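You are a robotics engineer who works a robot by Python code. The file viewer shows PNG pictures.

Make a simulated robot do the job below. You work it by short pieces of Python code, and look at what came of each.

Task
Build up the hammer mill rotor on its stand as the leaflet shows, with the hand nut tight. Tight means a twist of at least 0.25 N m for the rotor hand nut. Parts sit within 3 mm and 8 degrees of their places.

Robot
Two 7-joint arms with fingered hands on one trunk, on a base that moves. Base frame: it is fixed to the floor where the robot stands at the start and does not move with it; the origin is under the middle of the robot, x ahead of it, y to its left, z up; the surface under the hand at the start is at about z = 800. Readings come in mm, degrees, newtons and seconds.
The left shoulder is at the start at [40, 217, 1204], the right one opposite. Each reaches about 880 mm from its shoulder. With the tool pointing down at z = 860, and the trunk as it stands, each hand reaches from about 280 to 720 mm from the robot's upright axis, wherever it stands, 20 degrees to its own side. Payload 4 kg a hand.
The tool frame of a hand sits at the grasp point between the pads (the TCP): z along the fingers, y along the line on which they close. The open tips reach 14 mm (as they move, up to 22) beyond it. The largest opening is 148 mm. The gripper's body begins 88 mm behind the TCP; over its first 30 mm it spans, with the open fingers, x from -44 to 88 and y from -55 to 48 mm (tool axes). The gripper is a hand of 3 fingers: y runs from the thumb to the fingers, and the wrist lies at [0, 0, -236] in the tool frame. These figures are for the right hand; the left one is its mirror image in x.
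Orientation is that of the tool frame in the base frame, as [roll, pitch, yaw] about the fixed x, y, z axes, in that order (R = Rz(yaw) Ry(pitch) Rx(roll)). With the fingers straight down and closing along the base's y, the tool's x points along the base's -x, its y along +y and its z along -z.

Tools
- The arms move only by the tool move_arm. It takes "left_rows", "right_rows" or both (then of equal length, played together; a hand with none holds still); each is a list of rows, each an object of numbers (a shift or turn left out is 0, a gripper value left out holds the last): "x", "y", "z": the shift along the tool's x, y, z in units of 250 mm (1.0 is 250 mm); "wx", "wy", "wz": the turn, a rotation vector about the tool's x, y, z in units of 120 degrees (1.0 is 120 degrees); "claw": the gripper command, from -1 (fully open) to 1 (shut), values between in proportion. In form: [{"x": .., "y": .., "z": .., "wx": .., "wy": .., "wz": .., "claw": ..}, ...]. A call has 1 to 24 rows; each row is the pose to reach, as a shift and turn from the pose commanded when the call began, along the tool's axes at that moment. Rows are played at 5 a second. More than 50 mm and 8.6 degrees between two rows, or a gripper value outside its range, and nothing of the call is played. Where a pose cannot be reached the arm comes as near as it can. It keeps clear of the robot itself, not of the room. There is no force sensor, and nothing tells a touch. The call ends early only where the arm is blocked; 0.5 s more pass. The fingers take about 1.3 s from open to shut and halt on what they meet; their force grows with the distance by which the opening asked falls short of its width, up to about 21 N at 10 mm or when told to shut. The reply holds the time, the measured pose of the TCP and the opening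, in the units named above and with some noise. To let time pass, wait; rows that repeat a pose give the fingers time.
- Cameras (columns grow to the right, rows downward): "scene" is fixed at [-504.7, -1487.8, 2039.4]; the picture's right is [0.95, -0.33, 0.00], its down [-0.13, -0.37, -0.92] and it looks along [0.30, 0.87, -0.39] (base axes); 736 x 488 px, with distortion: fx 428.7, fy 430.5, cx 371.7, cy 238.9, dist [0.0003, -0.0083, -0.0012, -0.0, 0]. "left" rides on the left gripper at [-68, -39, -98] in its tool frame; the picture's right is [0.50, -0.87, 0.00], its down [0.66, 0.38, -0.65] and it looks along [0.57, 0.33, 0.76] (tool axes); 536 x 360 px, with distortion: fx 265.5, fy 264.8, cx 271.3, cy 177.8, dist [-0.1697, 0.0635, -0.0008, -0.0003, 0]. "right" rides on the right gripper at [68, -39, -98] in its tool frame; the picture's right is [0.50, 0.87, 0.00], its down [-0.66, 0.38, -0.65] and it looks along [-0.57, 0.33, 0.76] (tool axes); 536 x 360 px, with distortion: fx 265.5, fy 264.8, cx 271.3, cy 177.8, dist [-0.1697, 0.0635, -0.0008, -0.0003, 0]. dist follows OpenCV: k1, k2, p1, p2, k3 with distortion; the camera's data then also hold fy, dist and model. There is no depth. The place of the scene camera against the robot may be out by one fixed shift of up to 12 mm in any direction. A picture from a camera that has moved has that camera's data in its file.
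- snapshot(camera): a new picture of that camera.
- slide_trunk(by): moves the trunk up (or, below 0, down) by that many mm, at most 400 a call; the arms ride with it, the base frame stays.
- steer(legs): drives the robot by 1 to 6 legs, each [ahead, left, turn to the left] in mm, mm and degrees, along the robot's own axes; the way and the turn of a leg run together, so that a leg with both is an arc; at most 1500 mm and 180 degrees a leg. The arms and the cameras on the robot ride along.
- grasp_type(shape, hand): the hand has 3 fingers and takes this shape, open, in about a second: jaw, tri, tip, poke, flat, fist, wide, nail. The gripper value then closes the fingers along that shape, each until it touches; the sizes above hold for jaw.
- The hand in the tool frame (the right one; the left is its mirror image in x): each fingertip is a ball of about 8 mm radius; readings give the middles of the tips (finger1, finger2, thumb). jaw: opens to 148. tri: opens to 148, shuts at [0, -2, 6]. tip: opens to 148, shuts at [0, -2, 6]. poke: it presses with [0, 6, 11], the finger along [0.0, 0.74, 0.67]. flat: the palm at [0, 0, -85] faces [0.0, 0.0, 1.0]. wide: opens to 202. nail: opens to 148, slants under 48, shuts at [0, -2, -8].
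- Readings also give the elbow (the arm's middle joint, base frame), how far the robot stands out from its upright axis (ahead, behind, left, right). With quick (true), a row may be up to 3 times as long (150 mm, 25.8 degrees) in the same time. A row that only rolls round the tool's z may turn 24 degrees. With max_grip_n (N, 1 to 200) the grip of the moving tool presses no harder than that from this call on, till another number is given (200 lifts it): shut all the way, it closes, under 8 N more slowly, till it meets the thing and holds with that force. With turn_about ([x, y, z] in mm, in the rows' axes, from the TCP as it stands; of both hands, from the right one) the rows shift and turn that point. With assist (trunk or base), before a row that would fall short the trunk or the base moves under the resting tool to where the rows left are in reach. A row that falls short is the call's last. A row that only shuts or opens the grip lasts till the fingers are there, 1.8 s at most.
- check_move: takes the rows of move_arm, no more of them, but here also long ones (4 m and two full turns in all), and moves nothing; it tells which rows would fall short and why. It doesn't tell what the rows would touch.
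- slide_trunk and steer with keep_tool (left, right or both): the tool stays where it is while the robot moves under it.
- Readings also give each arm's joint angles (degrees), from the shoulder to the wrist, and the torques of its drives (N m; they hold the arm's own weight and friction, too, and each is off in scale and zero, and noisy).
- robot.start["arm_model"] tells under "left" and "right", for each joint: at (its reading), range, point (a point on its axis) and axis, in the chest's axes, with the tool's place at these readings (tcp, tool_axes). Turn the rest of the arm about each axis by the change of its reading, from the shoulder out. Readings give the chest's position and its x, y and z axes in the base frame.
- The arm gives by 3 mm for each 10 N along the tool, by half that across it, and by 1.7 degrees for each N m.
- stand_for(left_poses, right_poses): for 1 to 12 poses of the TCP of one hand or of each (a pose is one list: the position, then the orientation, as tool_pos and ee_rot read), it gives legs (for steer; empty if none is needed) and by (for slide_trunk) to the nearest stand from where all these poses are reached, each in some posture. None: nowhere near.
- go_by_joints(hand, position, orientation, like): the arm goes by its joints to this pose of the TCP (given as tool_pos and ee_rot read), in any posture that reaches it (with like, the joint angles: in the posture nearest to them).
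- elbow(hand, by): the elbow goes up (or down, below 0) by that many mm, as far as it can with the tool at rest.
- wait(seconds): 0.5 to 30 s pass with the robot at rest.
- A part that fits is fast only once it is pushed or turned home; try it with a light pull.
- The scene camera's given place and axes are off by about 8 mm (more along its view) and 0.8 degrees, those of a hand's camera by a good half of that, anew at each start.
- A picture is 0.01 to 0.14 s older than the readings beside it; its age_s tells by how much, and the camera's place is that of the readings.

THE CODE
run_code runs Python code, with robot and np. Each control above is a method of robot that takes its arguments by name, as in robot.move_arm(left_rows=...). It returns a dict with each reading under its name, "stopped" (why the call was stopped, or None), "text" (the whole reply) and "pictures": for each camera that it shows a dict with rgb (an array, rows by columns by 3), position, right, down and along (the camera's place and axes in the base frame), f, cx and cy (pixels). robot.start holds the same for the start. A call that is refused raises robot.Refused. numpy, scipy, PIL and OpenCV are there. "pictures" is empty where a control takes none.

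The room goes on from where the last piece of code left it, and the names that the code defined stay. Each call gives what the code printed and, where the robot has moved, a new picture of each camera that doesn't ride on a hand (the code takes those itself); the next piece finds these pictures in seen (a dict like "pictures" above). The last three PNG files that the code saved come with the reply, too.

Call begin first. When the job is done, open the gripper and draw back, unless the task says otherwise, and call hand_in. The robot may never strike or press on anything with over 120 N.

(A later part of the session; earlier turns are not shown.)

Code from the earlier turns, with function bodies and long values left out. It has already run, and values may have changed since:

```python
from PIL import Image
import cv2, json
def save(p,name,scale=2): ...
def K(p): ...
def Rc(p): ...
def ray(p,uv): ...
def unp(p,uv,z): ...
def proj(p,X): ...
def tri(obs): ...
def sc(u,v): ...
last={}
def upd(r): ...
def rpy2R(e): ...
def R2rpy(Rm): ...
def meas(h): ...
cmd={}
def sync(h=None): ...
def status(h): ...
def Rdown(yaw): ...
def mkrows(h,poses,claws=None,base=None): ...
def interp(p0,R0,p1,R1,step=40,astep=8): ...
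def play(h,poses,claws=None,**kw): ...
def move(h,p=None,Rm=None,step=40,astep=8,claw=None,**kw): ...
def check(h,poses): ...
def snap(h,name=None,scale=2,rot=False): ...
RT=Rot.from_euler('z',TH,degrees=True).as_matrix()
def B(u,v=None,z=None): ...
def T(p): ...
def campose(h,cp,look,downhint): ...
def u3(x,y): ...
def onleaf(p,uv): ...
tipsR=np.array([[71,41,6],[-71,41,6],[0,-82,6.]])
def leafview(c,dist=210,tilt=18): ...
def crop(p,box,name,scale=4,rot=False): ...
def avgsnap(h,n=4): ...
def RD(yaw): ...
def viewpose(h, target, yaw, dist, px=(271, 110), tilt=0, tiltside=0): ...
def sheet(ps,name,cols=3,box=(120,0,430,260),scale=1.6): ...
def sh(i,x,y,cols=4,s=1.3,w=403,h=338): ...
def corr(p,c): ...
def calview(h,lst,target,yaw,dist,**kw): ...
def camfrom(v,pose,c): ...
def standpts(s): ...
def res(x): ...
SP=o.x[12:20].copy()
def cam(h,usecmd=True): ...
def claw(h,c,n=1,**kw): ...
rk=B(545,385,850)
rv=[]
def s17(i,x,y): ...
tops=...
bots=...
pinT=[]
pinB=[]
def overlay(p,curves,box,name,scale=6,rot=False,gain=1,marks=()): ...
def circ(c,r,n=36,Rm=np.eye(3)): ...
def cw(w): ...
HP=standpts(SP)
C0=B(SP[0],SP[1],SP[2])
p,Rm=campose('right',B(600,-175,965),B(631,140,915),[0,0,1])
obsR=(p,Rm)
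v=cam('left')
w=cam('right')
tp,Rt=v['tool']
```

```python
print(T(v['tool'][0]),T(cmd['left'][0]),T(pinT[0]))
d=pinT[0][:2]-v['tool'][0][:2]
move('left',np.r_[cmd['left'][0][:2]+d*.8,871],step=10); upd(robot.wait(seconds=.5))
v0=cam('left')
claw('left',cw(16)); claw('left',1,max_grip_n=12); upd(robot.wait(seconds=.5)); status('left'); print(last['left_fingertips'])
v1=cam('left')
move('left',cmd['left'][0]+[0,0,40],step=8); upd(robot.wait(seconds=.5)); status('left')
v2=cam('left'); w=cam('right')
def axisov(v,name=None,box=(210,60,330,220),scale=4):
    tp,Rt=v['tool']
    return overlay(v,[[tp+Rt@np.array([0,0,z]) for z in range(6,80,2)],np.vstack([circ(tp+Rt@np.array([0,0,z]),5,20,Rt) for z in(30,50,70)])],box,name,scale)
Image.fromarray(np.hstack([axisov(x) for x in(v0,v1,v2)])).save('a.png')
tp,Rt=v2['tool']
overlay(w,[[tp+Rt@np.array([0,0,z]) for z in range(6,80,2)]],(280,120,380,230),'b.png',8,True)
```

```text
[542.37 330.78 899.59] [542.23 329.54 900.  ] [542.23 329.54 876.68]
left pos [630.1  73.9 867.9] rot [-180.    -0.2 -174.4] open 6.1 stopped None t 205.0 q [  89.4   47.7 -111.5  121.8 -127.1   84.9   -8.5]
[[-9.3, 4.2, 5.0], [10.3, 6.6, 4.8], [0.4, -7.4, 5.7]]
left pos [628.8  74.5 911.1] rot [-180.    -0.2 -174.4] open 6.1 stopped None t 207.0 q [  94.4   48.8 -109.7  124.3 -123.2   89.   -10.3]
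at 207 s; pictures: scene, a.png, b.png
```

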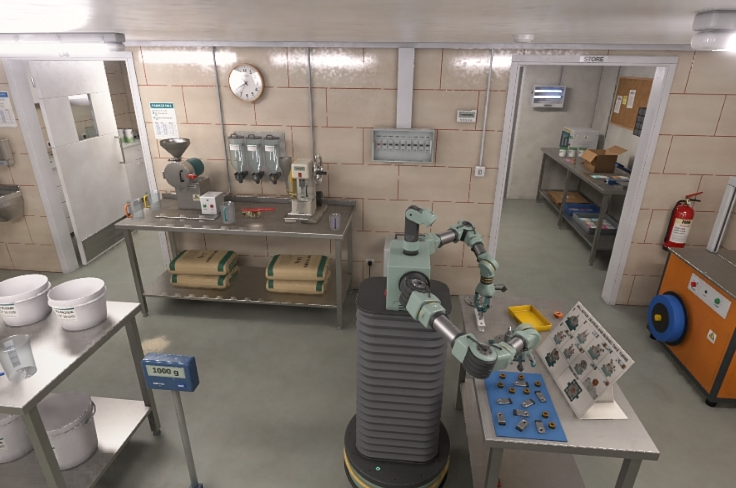

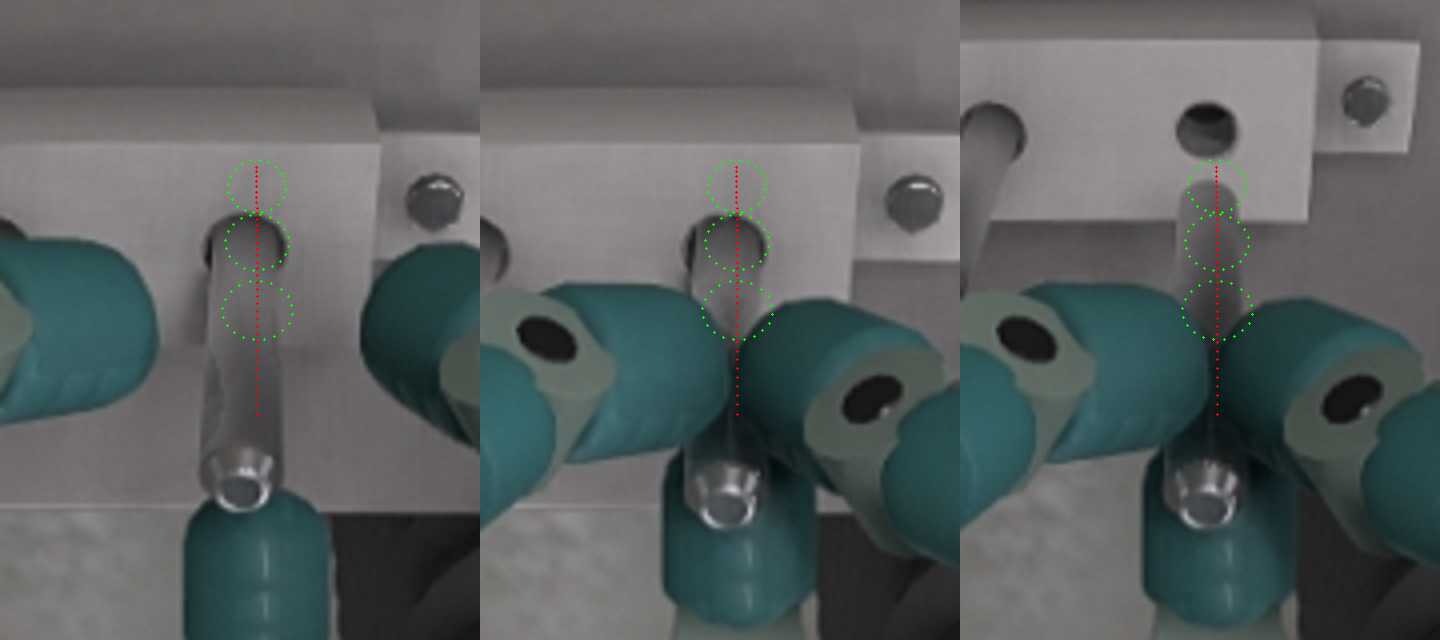

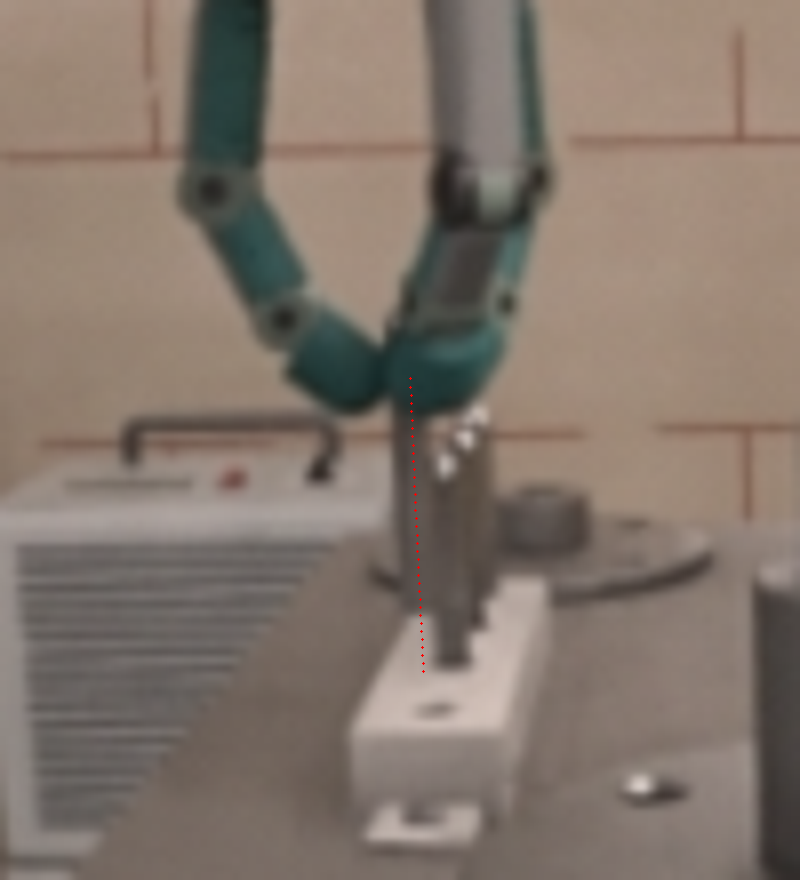

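```python
move('left',cmd['left'][0]+[0,0,45])
move('left',np.r_[HP['BL'][:2],955],RD(15),step=30)
move('left',np.r_[HP['BL'][:2],925],step=10); upd(robot.wait(seconds=.5)); status('left')
def pinview(hole,L=66,name='a.png',sc=10):
    global v,w
    v=cam('left'); w=cam('right'); tp,Rt=v['tool']; ims=[]
    e=tp+Rt@np.array([0,0,L])
    print('tool',T(tp),'tip',T(e),'hole',T(hole))
    for q,rot,hw,s in((v,False,36,sc),(w,True,36,sc)):
        c=np.round(proj(q,(e+hole)/2+[0,0,8])).astype(int); box=(c[0]-hw,c[1]-hw,c[0]+hw,c[1]+hw)
        ims.append(overlay(q,[circ(hole,6.2,24),np.vstack([circ(e,3,16,Rt),circ(e-Rt[:,2]*4,5,24,Rt)]),[tp+Rt@np.array([0,0,z]) for z in np.arange(6,L,2)]],box,None,s,rot,gain=1.3))
    Image.fromarray(np.hstack(ims)).save(name)
pinview(HP['BL'])
```

```text
left pos [ 675.8 -118.7  923.8] rot [179.9  -0.2 170.5] open 5.7 stopped None t 211.7 q [  93.8   18.7 -105.8   88.8 -112.6   90.   -32.3]
tool [664.42 170.99 923.96] tip [664.23 171.02 857.96] hole [664.48 171.81 851.15]
at 212 s; pictures: scene, a.png
```

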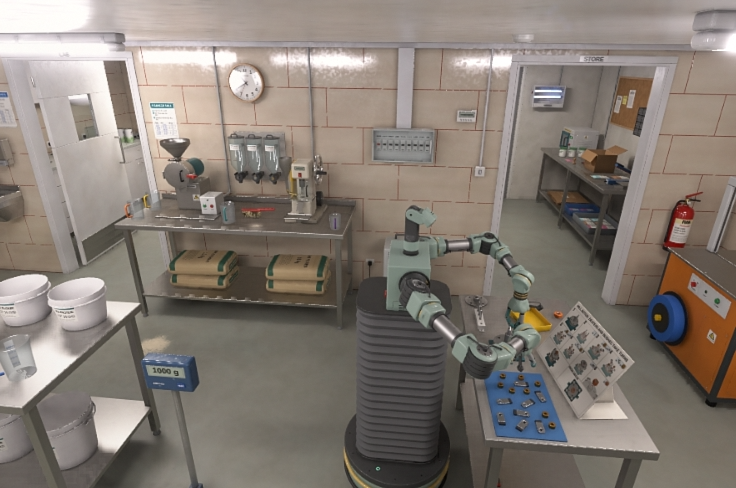

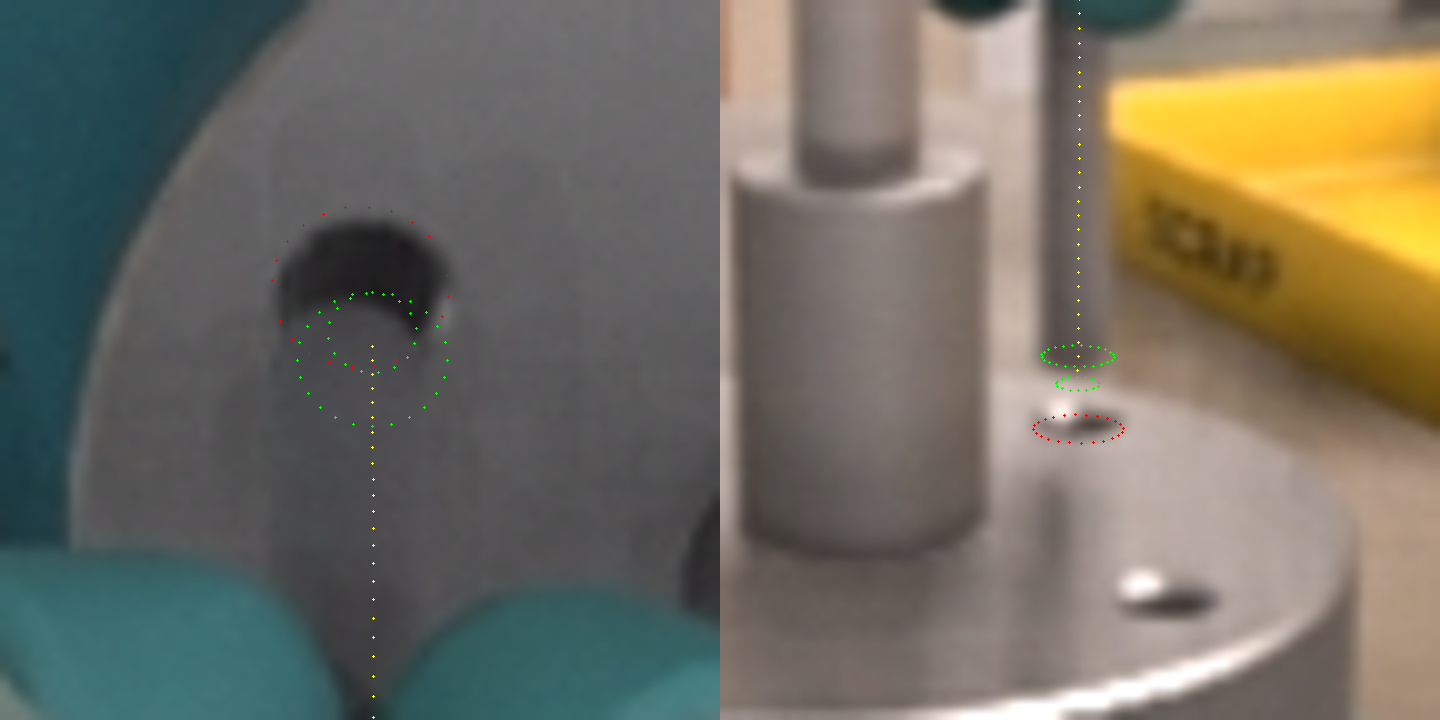

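```python
move('left',cmd['left'][0]+v['right']*[1,1,0]*.6+B(.3,0,0))
move('left',np.r_[cmd['left'][0][:2],905],step=4); upd(robot.wait(seconds=.5)); status('left'); print(last['left_fingertips'])
pinview(HP['BL'],65); axisov(v,'b.png')
```

```text
left pos [ 676.7 -118.8  904.5] rot [180.   -0.2 170.5] open 5.7 stopped None t 214.7 q [  91.7   18.4 -106.3   88.  -113.7   88.3  -31.7]
[[-9.2, 6.0, 5.0], [9.5, 5.7, 5.0], [0.4, -7.4, 5.7]]
tool [664.99 170.89 904.73] tip [664.85 170.84 839.73] hole [664.48 171.81 851.15]
at 215 s; pictures: scene, a.png, b.png
```

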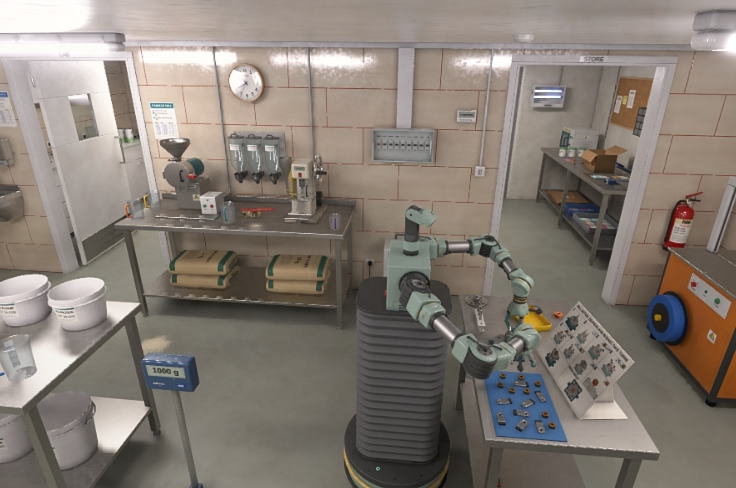

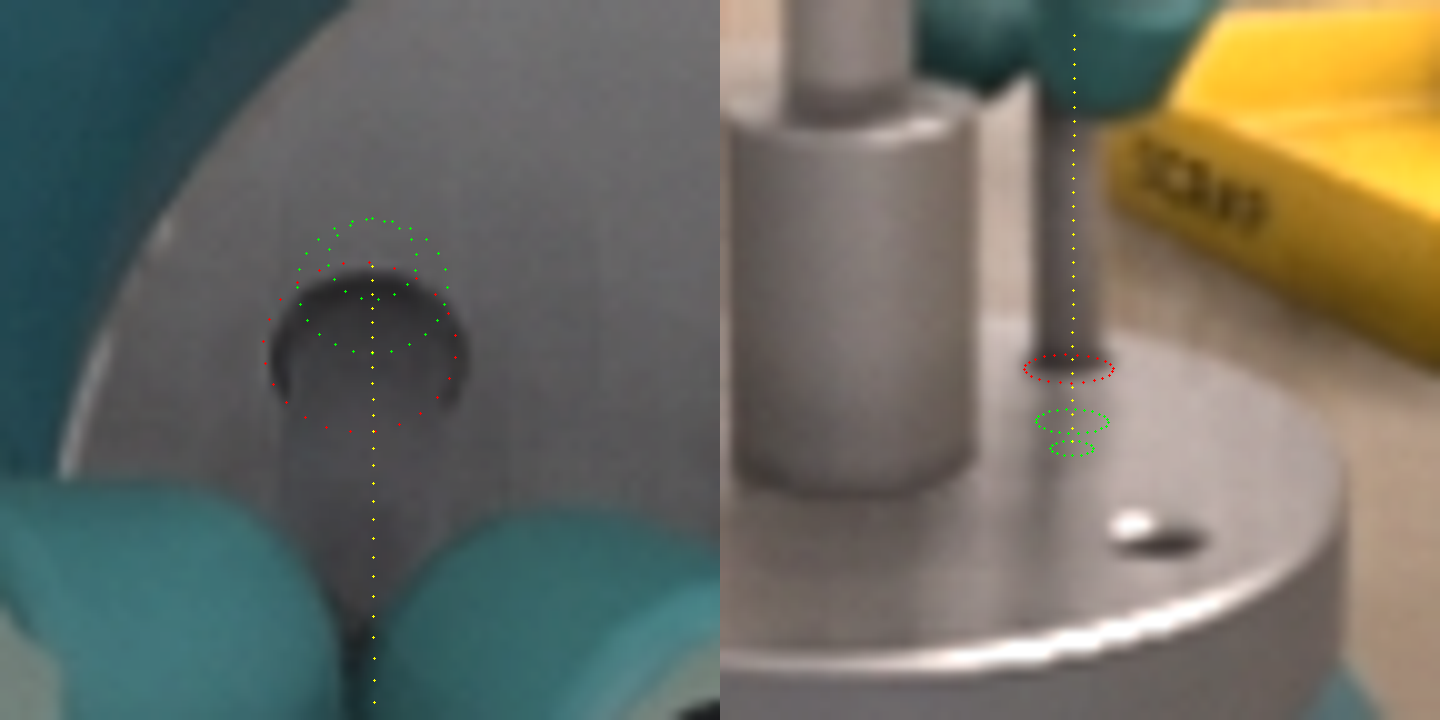

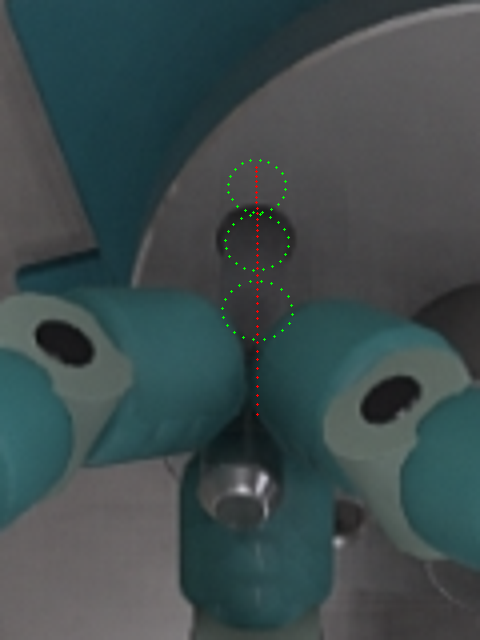

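```python
ims=[]
for z in(901,899,897,895):
    move('left',np.r_[cmd['left'][0][:2],z],step=4); upd(robot.wait(seconds=.5)); v=cam('left'); ims.append(axisov(v,None,(230,100,320,210),4.4)); print(z,T(v['tool'][0]),np.array(last['left_joint torques']))
Image.fromarray(np.hstack(ims)).save('a.png')
```

```text
901 [664.66 171.59 901.06] [17.52  0.76  5.59  0.82  0.09  0.35 -0.01]
899 [664.26 171.34 898.82] [17.63  0.16  5.53  0.87  0.07  0.34  0.  ]
897 [664.4  170.92 898.09] [17.18 -0.25  5.18  0.89  0.02  0.28  0.  ]
895 [664.54 171.05 897.16] [15.35  0.47  4.03  0.92 -0.06  0.28 -0.01]
at 219 s; pictures: scene, a.png
```

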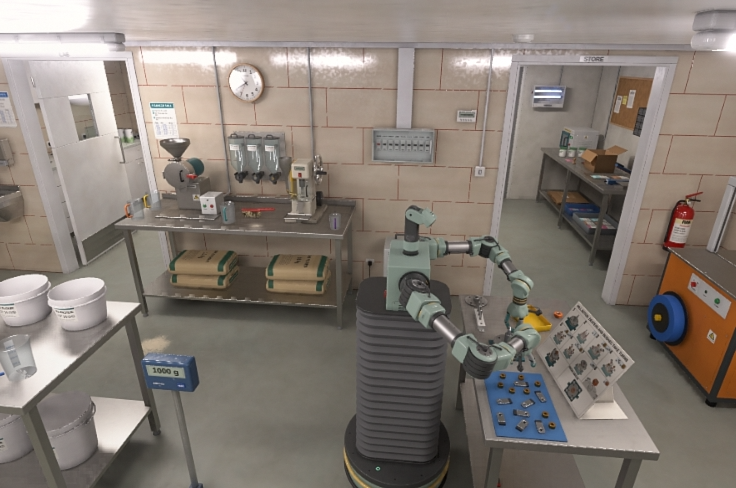

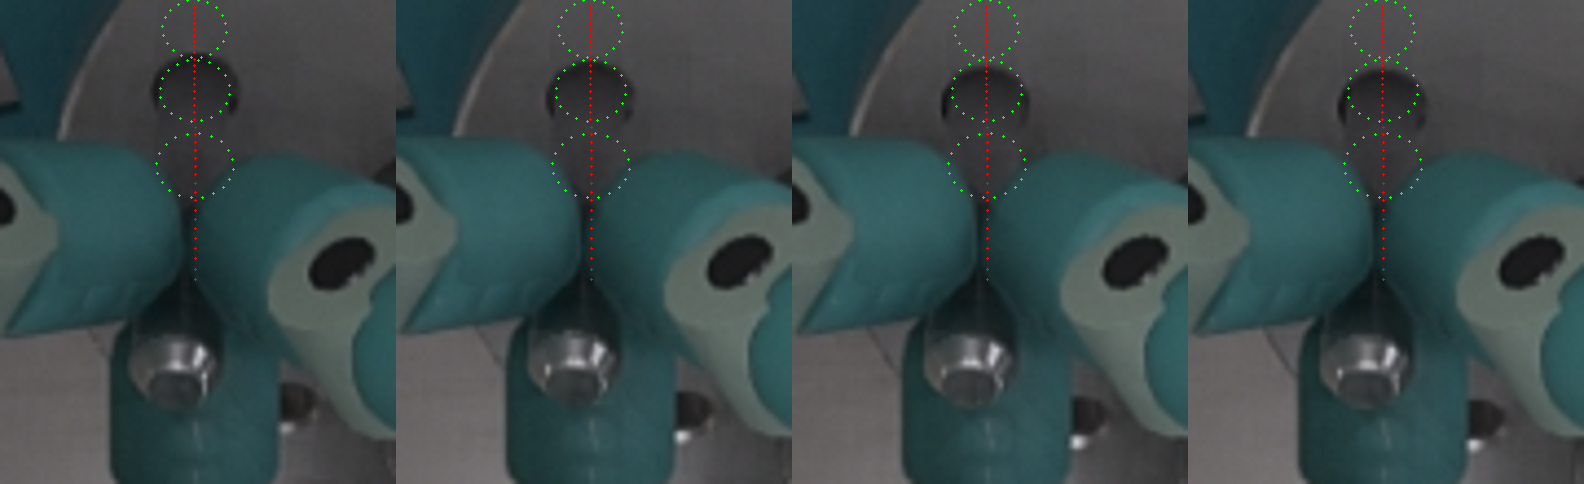

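```python
def release_pin():
    move('left',np.r_[cmd['left'][0][:2],897.5]); claw('left',cw(14)); claw('left',cw(26))
    move('left',cmd['left'][0]+[0,0,20],step=10); move('left',np.r_[cmd['left'][0][:2],975])
def get_pin(k,yaw):
    move('left',np.r_[pinT[k][:2],960],RD(yaw),claw=cw(28))
    move('left',np.r_[pinT[k][:2],895],step=25); move('left',np.r_[pinT[k][:2],871],step=8); upd(robot.wait(seconds=.5))
    v0=cam('left'); print('pre',T(v0['tool'][0])-T(pinT[k]))
    claw('left',cw(16)); claw('left',1,max_grip_n=12); upd(robot.wait(seconds=.5)); status('left')
    move('left',cmd['left'][0]+[0,0,32],step=8); move('left',np.r_[cmd['left'][0][:2],985],step=25); upd(robot.wait(seconds=.5))
    v2=cam('left'); status('left')
    Image.fromarray(np.hstack([axisov(x) for x in(v0,v2)])).save('b.png')
def turn_to(h,p,yaw,**kw):
    # go by the way that keeps the yaw inside the wrist's range
    y0=yawof(h); n=max(1,int(np.ceil(abs(yaw-y0)/8)),int(np.ceil(np.linalg.norm(np.array(p)-cmd[h][0])/kw.get('step',40))))
    p0=cmd[h][0]; ps=[(p0+(np.array(p)-p0)*k/n,RD(y0+(yaw-y0)*k/n)) for k in range(1,n+1)]
    c=kw.get('claw'); return play(h,ps,None if c is None else [c]*n)
def yawof(h):
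    y=np.degrees(np.arctan2(*(RT.T@cmd[h][1][:,1])[[1,0]]))-90
    q7=last[h+'_joint angles'][6]; g=(q7+50) if h=='left' else (125-q7)
    return y+360*np.round((g-y)/360)
release_pin()
turn_to('left',B(560,330,975),120,claw=cw(28))
get_pin(1,210)
move('left',np.r_[HP['FL'][:2],985],RD(213),step=30); status('left')
move('left',np.r_[HP['FL'][:2],923],step=12); upd(robot.wait(seconds=.5)); pinview(HP['FL'],65)
```

```text
pre [ 0.06 -0.38 -6.2 ]
left pos [647.8 111.7 871.7] rot [179.8   0.2   5.4] open 7.3 stopped None t 235.3 q [  70.4   55.9  -86.   121.1 -137.7  102.6  153.4]
left pos [647.4 111.3 982.9] rot [179.8   0.2   5.4] open 7.2 stopped None t 238.3 q [  85.5   57.   -82.8  124.6 -128.4  115.3  149. ]
left pos [617.9 -90.8 985.1] rot [179.6   0.1   8.6] open 6.5 stopped None t 240.3 q [  85.4   23.7  -82.2  106.2 -133.2  119.1  164.7]
tool [598.9  171.72 923.33] tip [598.98 171.68 858.33] hole [599.04 172.46 851.15]
at 243 s; pictures: scene, b.png, a.png
```

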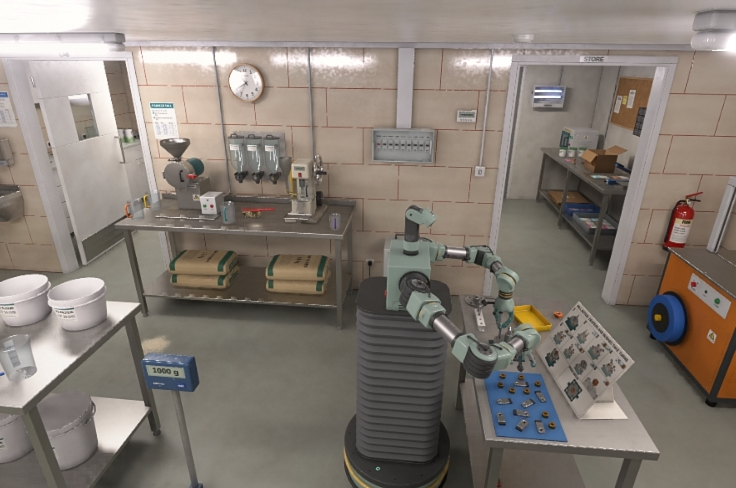

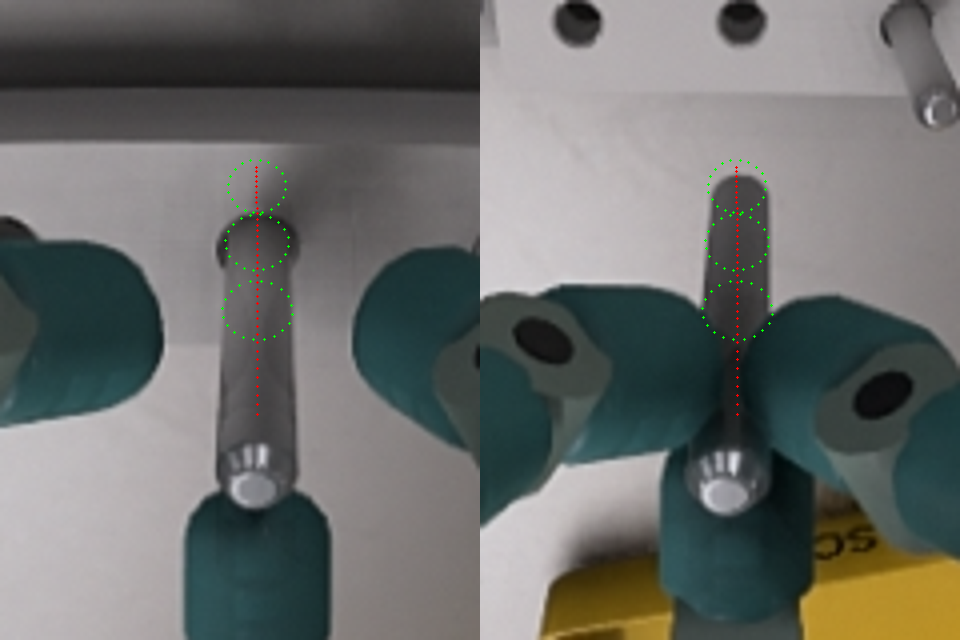

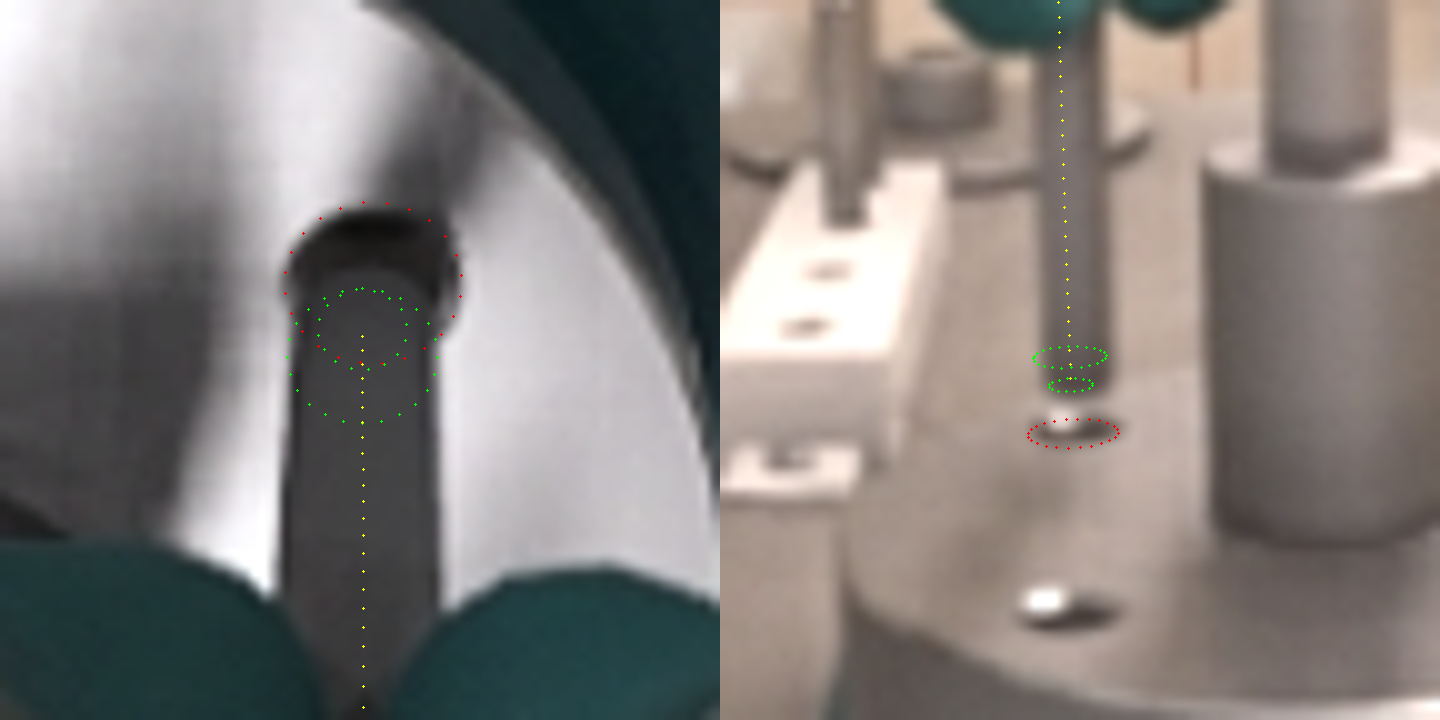

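```python
def lower_pin(hole,zs=(912,903,900,898,896.5)):
    for z in zs:
        move('left',np.r_[cmd['left'][0][:2],z],step=4); upd(robot.wait(seconds=.5)); v=cam('left',False)
        print(z,T(v['tool'][0]),np.array(last['left_joint torques']))
        if v['tool'][0][2]-z>1.8: break
    pinview(hole,65); axisov(v,'b.png')
move('left',cmd['left'][0]+B(0,.4,0))
lower_pin(HP['FL'])
```

```text
912 [598.96 173.85 911.52] [16.87  0.05  6.64  2.38  0.1   0.17 -0.01]
903 [599.25 172.43 902.36] [16.63  0.39  6.58  2.35  0.08  0.18 -0.01]
900 [599.77 173.28 900.17] [16.42 -0.12  6.27  2.35  0.08  0.16  0.  ]
898 [599.8  173.   899.78] [15.54  0.04  5.28  2.13  0.06  0.12 -0.03]
896.5 [599.34 173.12 898.55] [14.85 -0.18  5.02  2.01  0.04  0.08 -0.02]
tool [599.24 173.03 897.87] tip [599.32 172.9  832.87] hole [599.04 172.46 851.15]
at 250 s; pictures: scene, a.png, b.png
```

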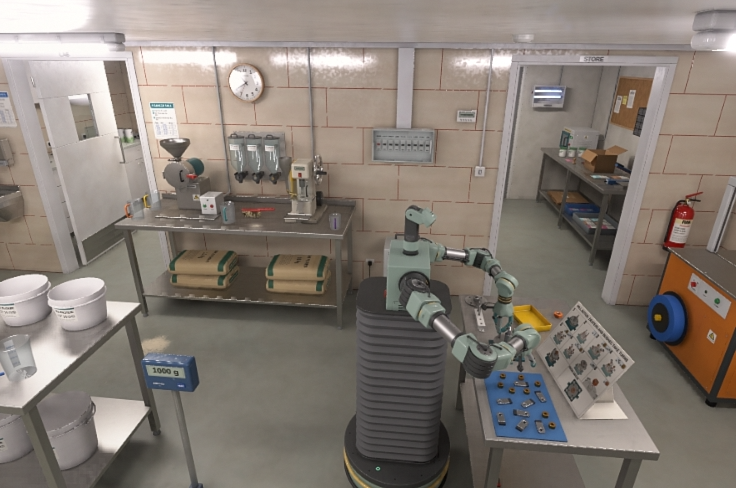

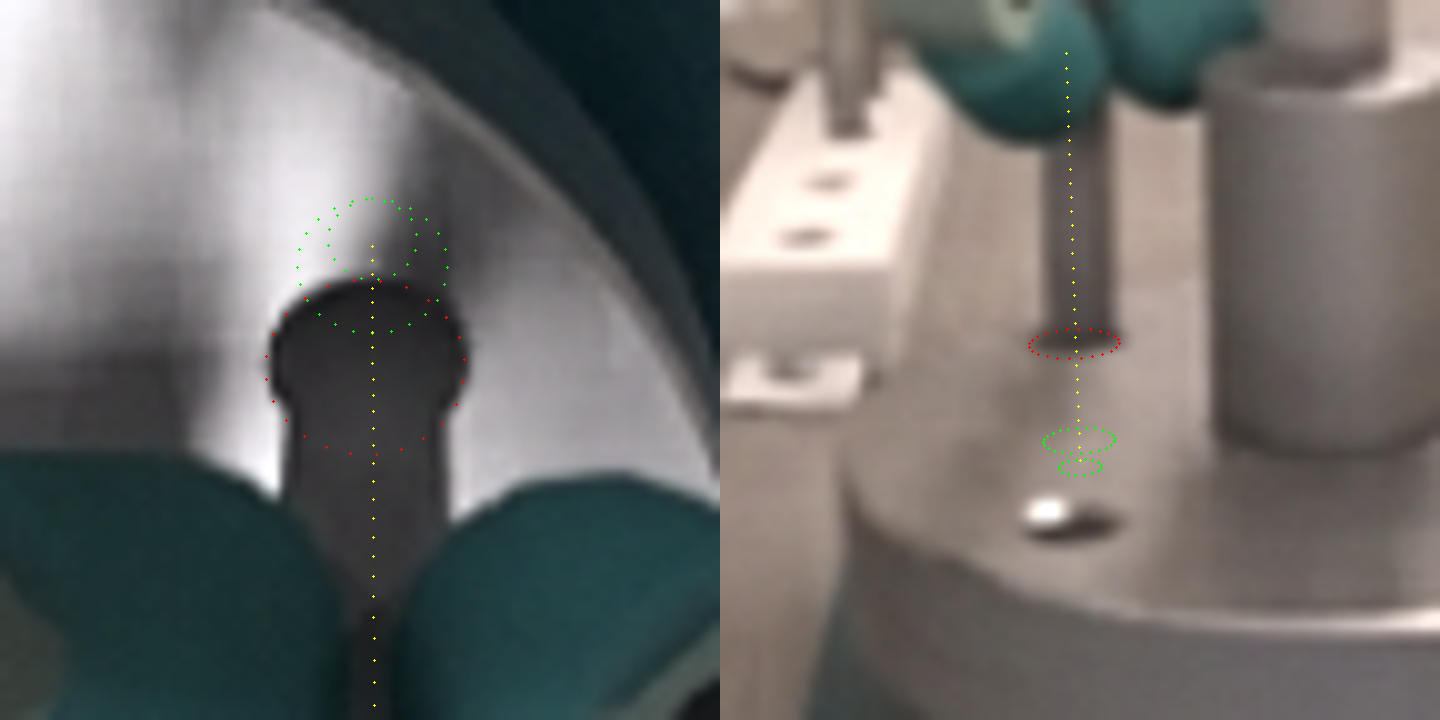

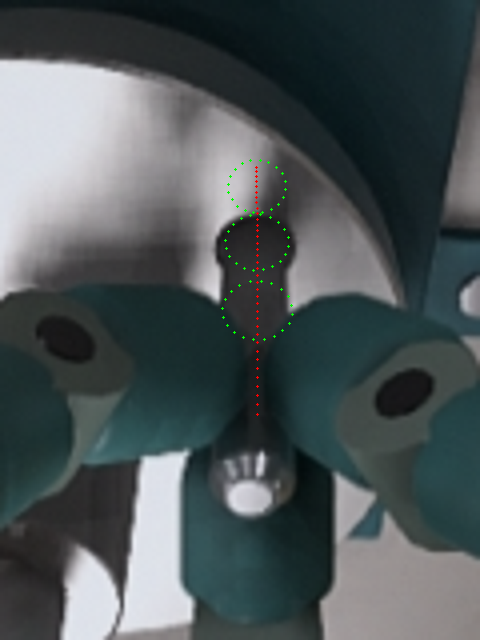

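```python
release_pin()
move('right',cmd['right'][0]+B(0,-25,0))
get_pin(2,210)
move('left',B(570,200,990),RD(195),step=30)
move('left',np.r_[HP['FR'][:2],985],RD(195),step=30); status('left')
move('left',np.r_[HP['FR'][:2],924],step=12); upd(robot.wait(seconds=.5)); pinview(HP['FR'],65)
```

```text
pre [-0.84 -0.15 -5.68]
left pos [663.  148.4 870. ] rot [-179.6    0.2    5.5] open 7.3 stopped None t 263.0 q [  69.9   61.   -85.6  119.4 -136.   100.5  148.1]
left pos [664.4 148.1 984.2] rot [-179.6    0.2    5.5] open 7.3 stopped None t 266.1 q [  84.    62.5  -81.4  122.9 -129.2  115.9  141.7]
left pos [ 587.3 -149.3  985.6] rot [179.9   0.1  -9.2] open 7.2 stopped None t 270.6 q [  86.9   13.9  -84.7   99.9 -131.4  116.5  152.2]
tool [597.73 107.01 924.35] tip [597.65 107.   859.35] hole [598.39 107.01 851.15]
at 273 s; pictures: scene, b.png, a.png
```

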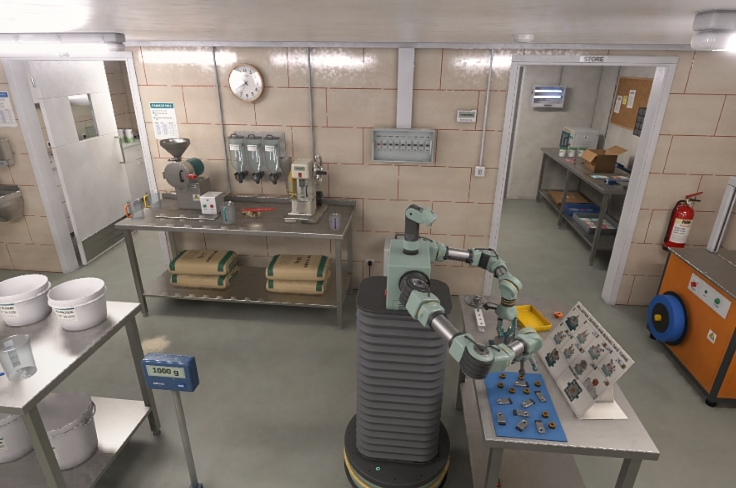

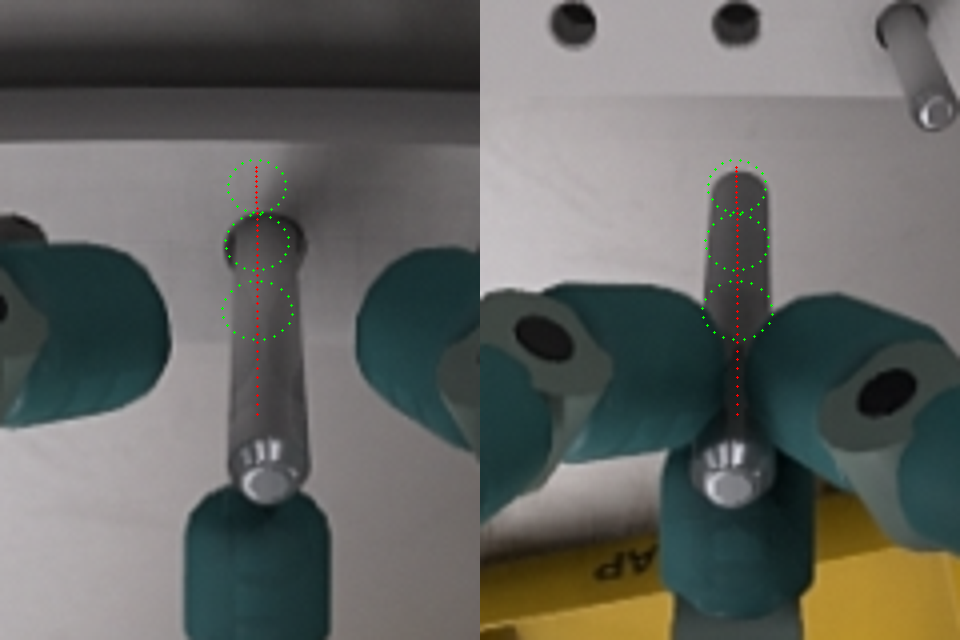

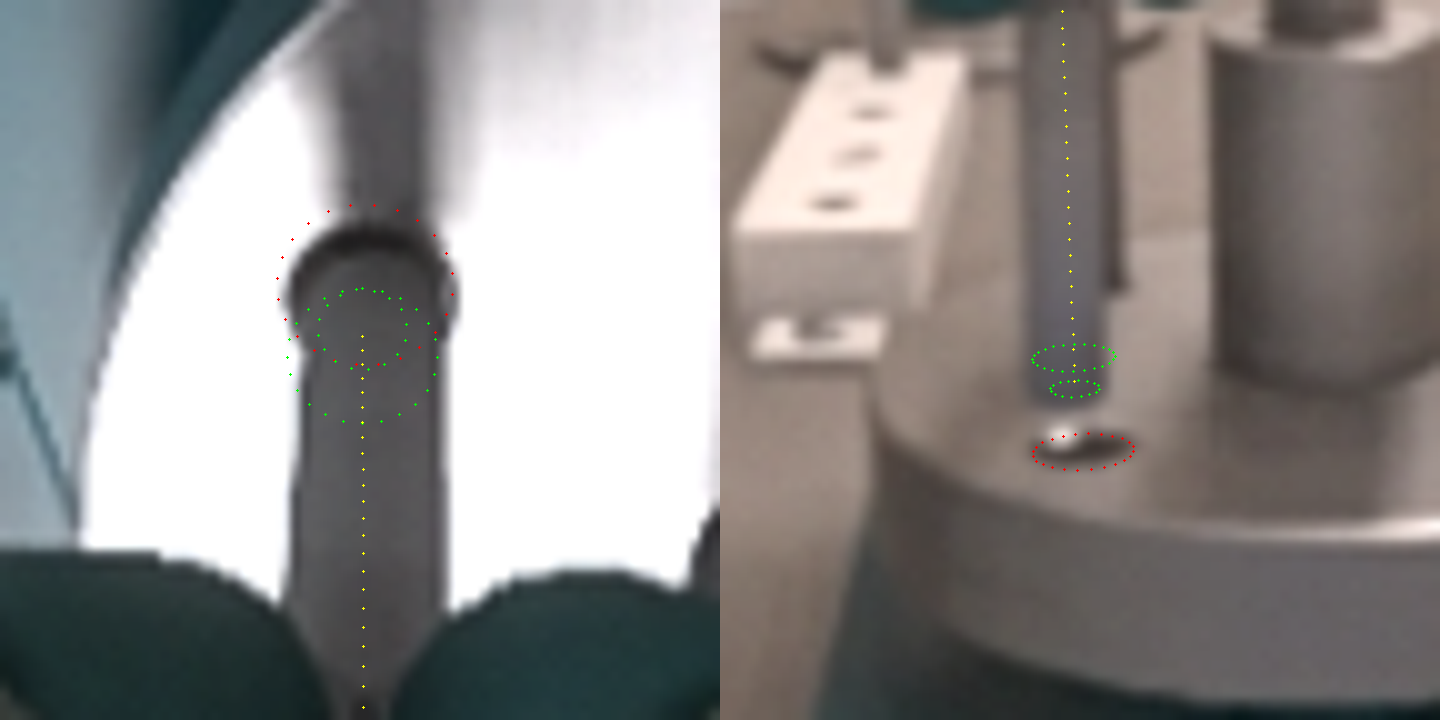

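```python
move('left',cmd['left'][0]+B(1.6,-.4,0))
lower_pin(HP['FR'])
```

```text
912 [599.1  106.61 912.02] [17.2  -0.19  6.35  2.42  0.13  0.16 -0.01]
903 [600.06 106.75 901.83] [17.16 -0.27  6.65  2.44  0.04  0.14 -0.02]
900 [599.35 105.86 900.5 ] [16.98 -0.75  6.    2.41  0.05  0.13 -0.01]
898 [599.93 105.96 900.21] [15.66 -0.63  5.17  1.98 -0.21 -0.11 -0.01]
tool [599.95 106.17 899.47] tip [599.92 106.09 834.47] hole [598.39 107.01 851.15]
at 278 s; pictures: scene, a.png, b.png
```

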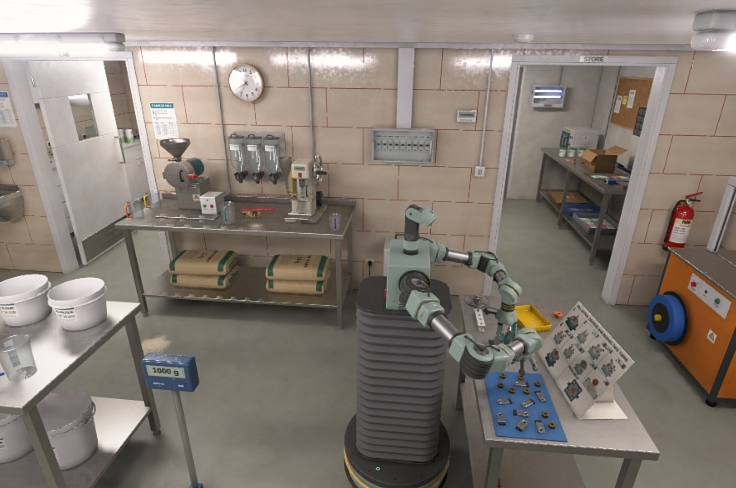

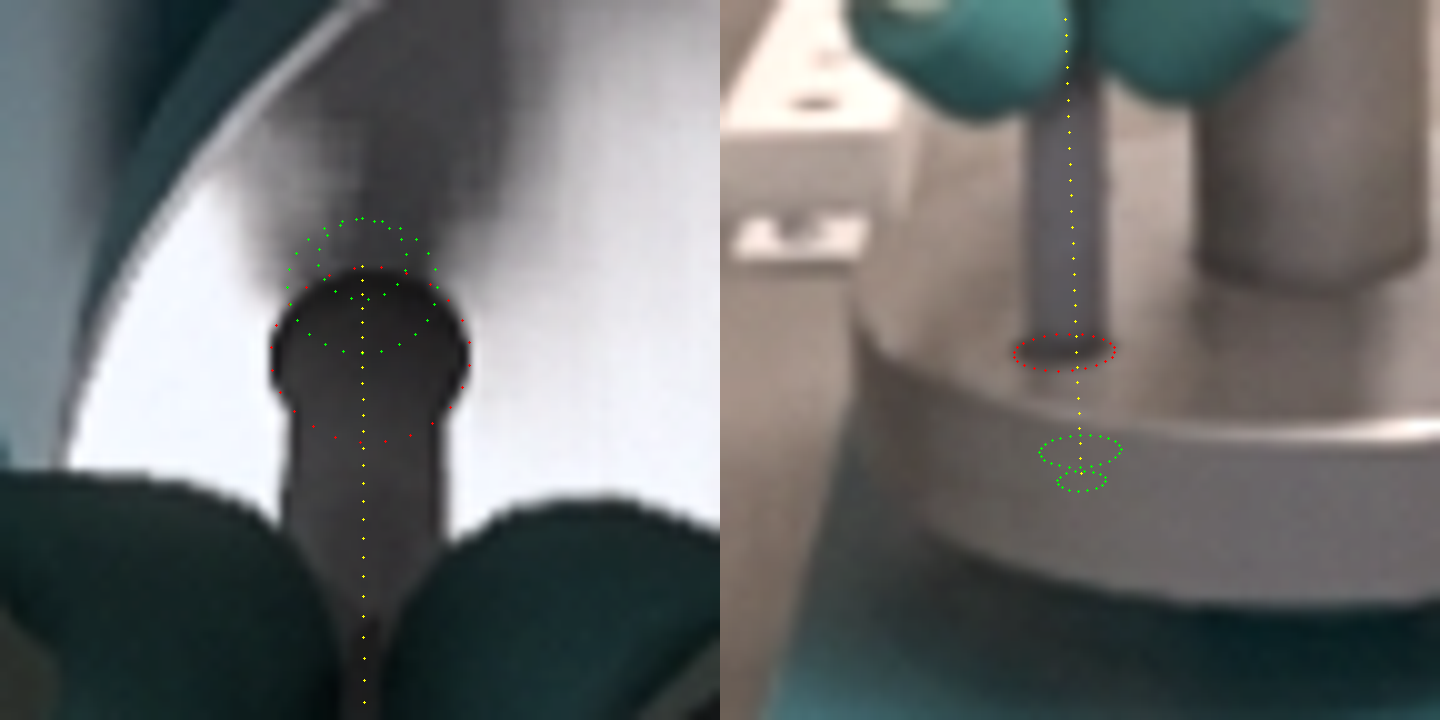

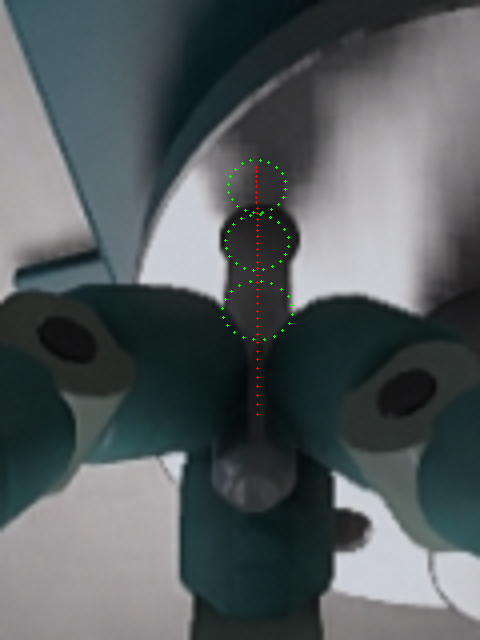

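```python
def release_pin():
    move('left',cmd['left'][0]+[0,0,1.5]); claw('left',cw(14)); claw('left',cw(26))
    move('left',cmd['left'][0]+[0,0,20],step=10); move('left',np.r_[cmd['left'][0][:2],975])
release_pin()
turn_to('left',B(550,330,975),110)
turn_to('left',B(543,450,965),30)
get_pin(3,30)
move('left',B(640,220,1025),RD(45),step=30)
move('left',np.r_[HP['BR'][:2],1025],RD(45),step=30); status('left')
move('left',np.r_[HP['BR'][:2],924],step=15); upd(robot.wait(seconds=.5)); pinview(HP['BR'],65)
```

```text
pre [-0.5  -0.7  -6.56]
left pos [680.3 185.3 869.7] rot [-179.7   -0.2 -174.5] open 6.9 stopped None t 294.2 q [  93.    64.3 -116.   116.9 -123.    80.9  -28.8]
left pos [681.  186.5 984.4] rot [-179.7   -0.2 -174.5] open 6.9 stopped None t 297.3 q [ 107.3   66.9 -112.4  120.3 -116.8   96.8  -37.5]
left pos [ 648.8 -177.3 1024.4] rot [-179.8   -0.2 -159.3] open 7.0 stopped None t 301.4 q [ 101.4   10.4 -100.4   82.9 -108.5   99.7   -4.7]
tool [663.51 106.77 924.53] tip [663.5  106.54 859.53] hole [663.84 106.37 851.15]
at 304 s; pictures: scene, b.png, a.png
```

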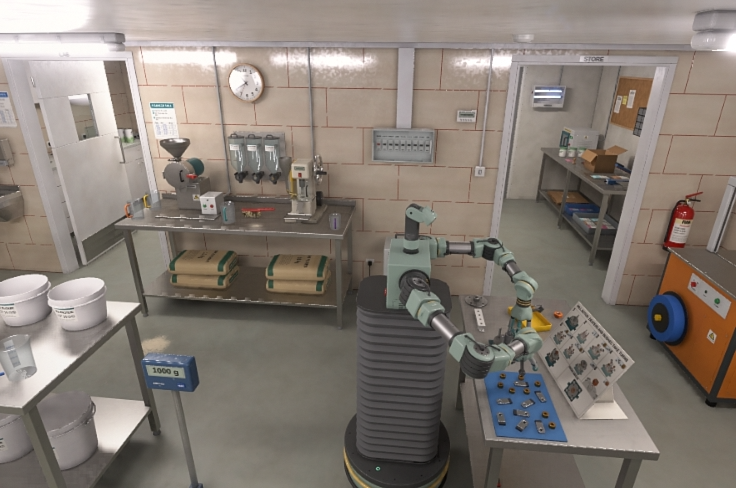

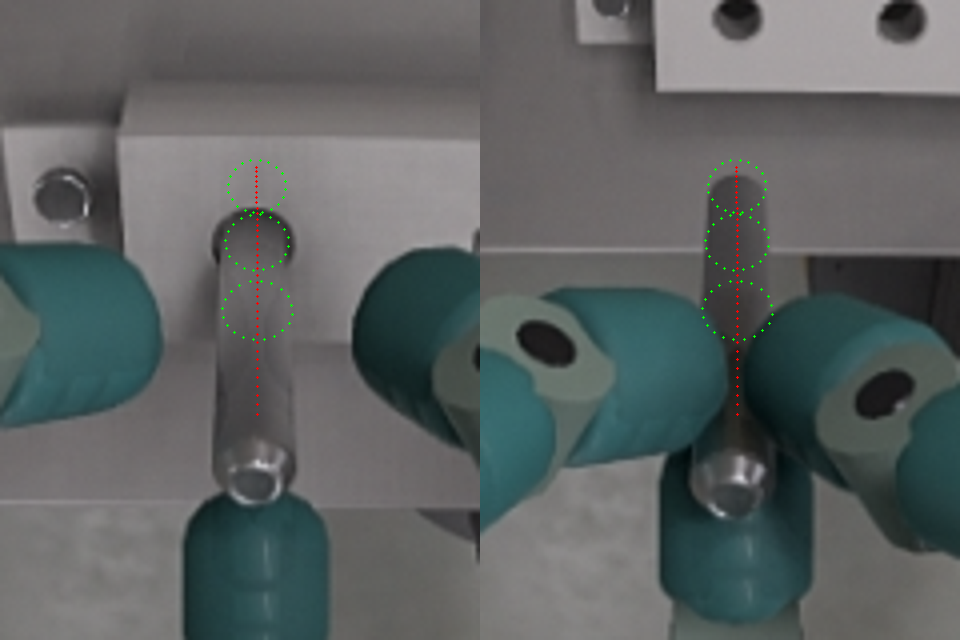

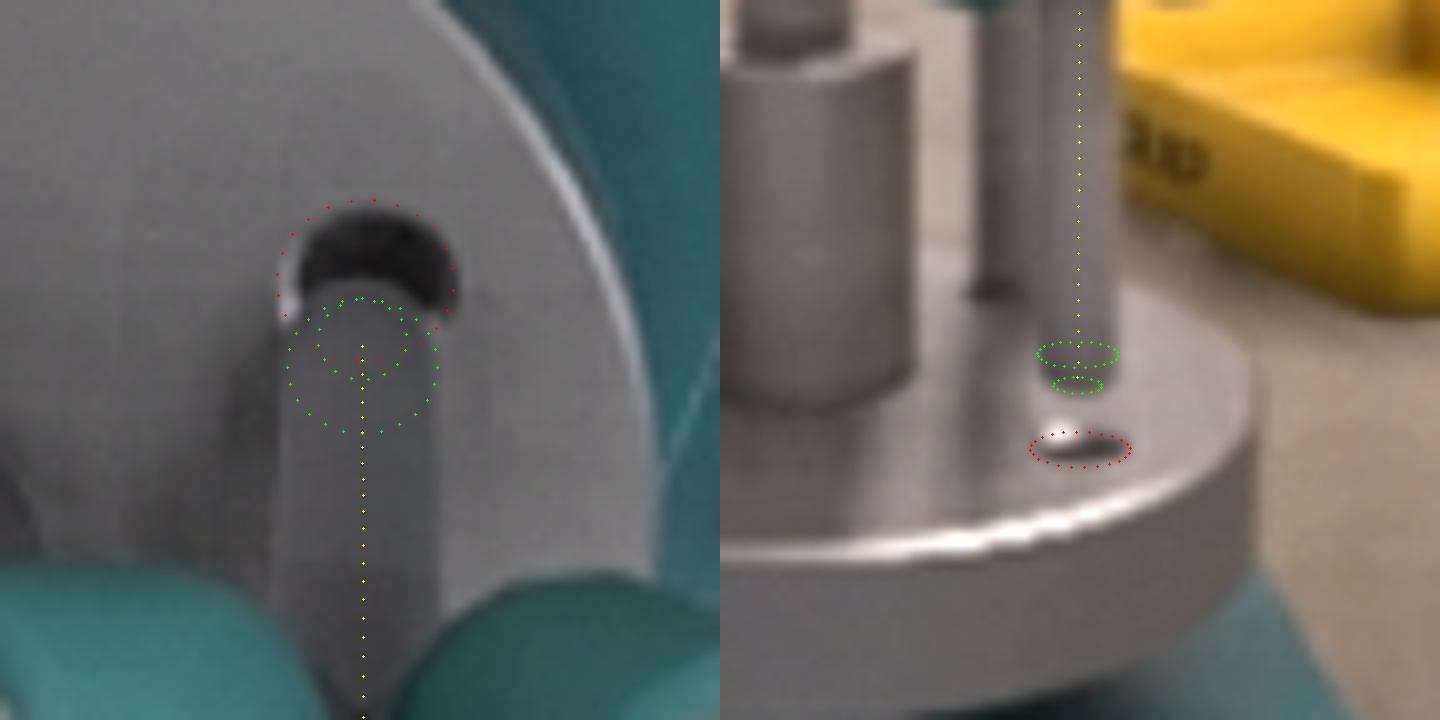

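```python
move('left',cmd['left'][0]+v['right']*[1,1,0]*.7+B(.2,0,0))
lower_pin(HP['BR'])
```

```text
912 [664.5  105.78 911.65] [18.83  0.22  6.45  1.16  0.02  0.1   0.  ]
903 [664.55 106.31 903.63] [18.76 -0.13  6.29  1.16  0.    0.08 -0.03]
900 [664.17 105.68 899.73] [18.73 -0.28  6.2   1.27  0.01  0.12  0.01]
898 [664.91 106.52 898.46] [17.93 -0.28  5.81  0.92  0.    0.1  -0.01]
896.5 [665.07 106.34 898.14] [16.79 -0.33  4.72  1.   -0.07  0.01  0.  ]
tool [664.79 106.12 897.59] tip [664.77 105.88 832.59] hole [663.84 106.37 851.15]
at 311 s; pictures: scene, a.png, b.png
```

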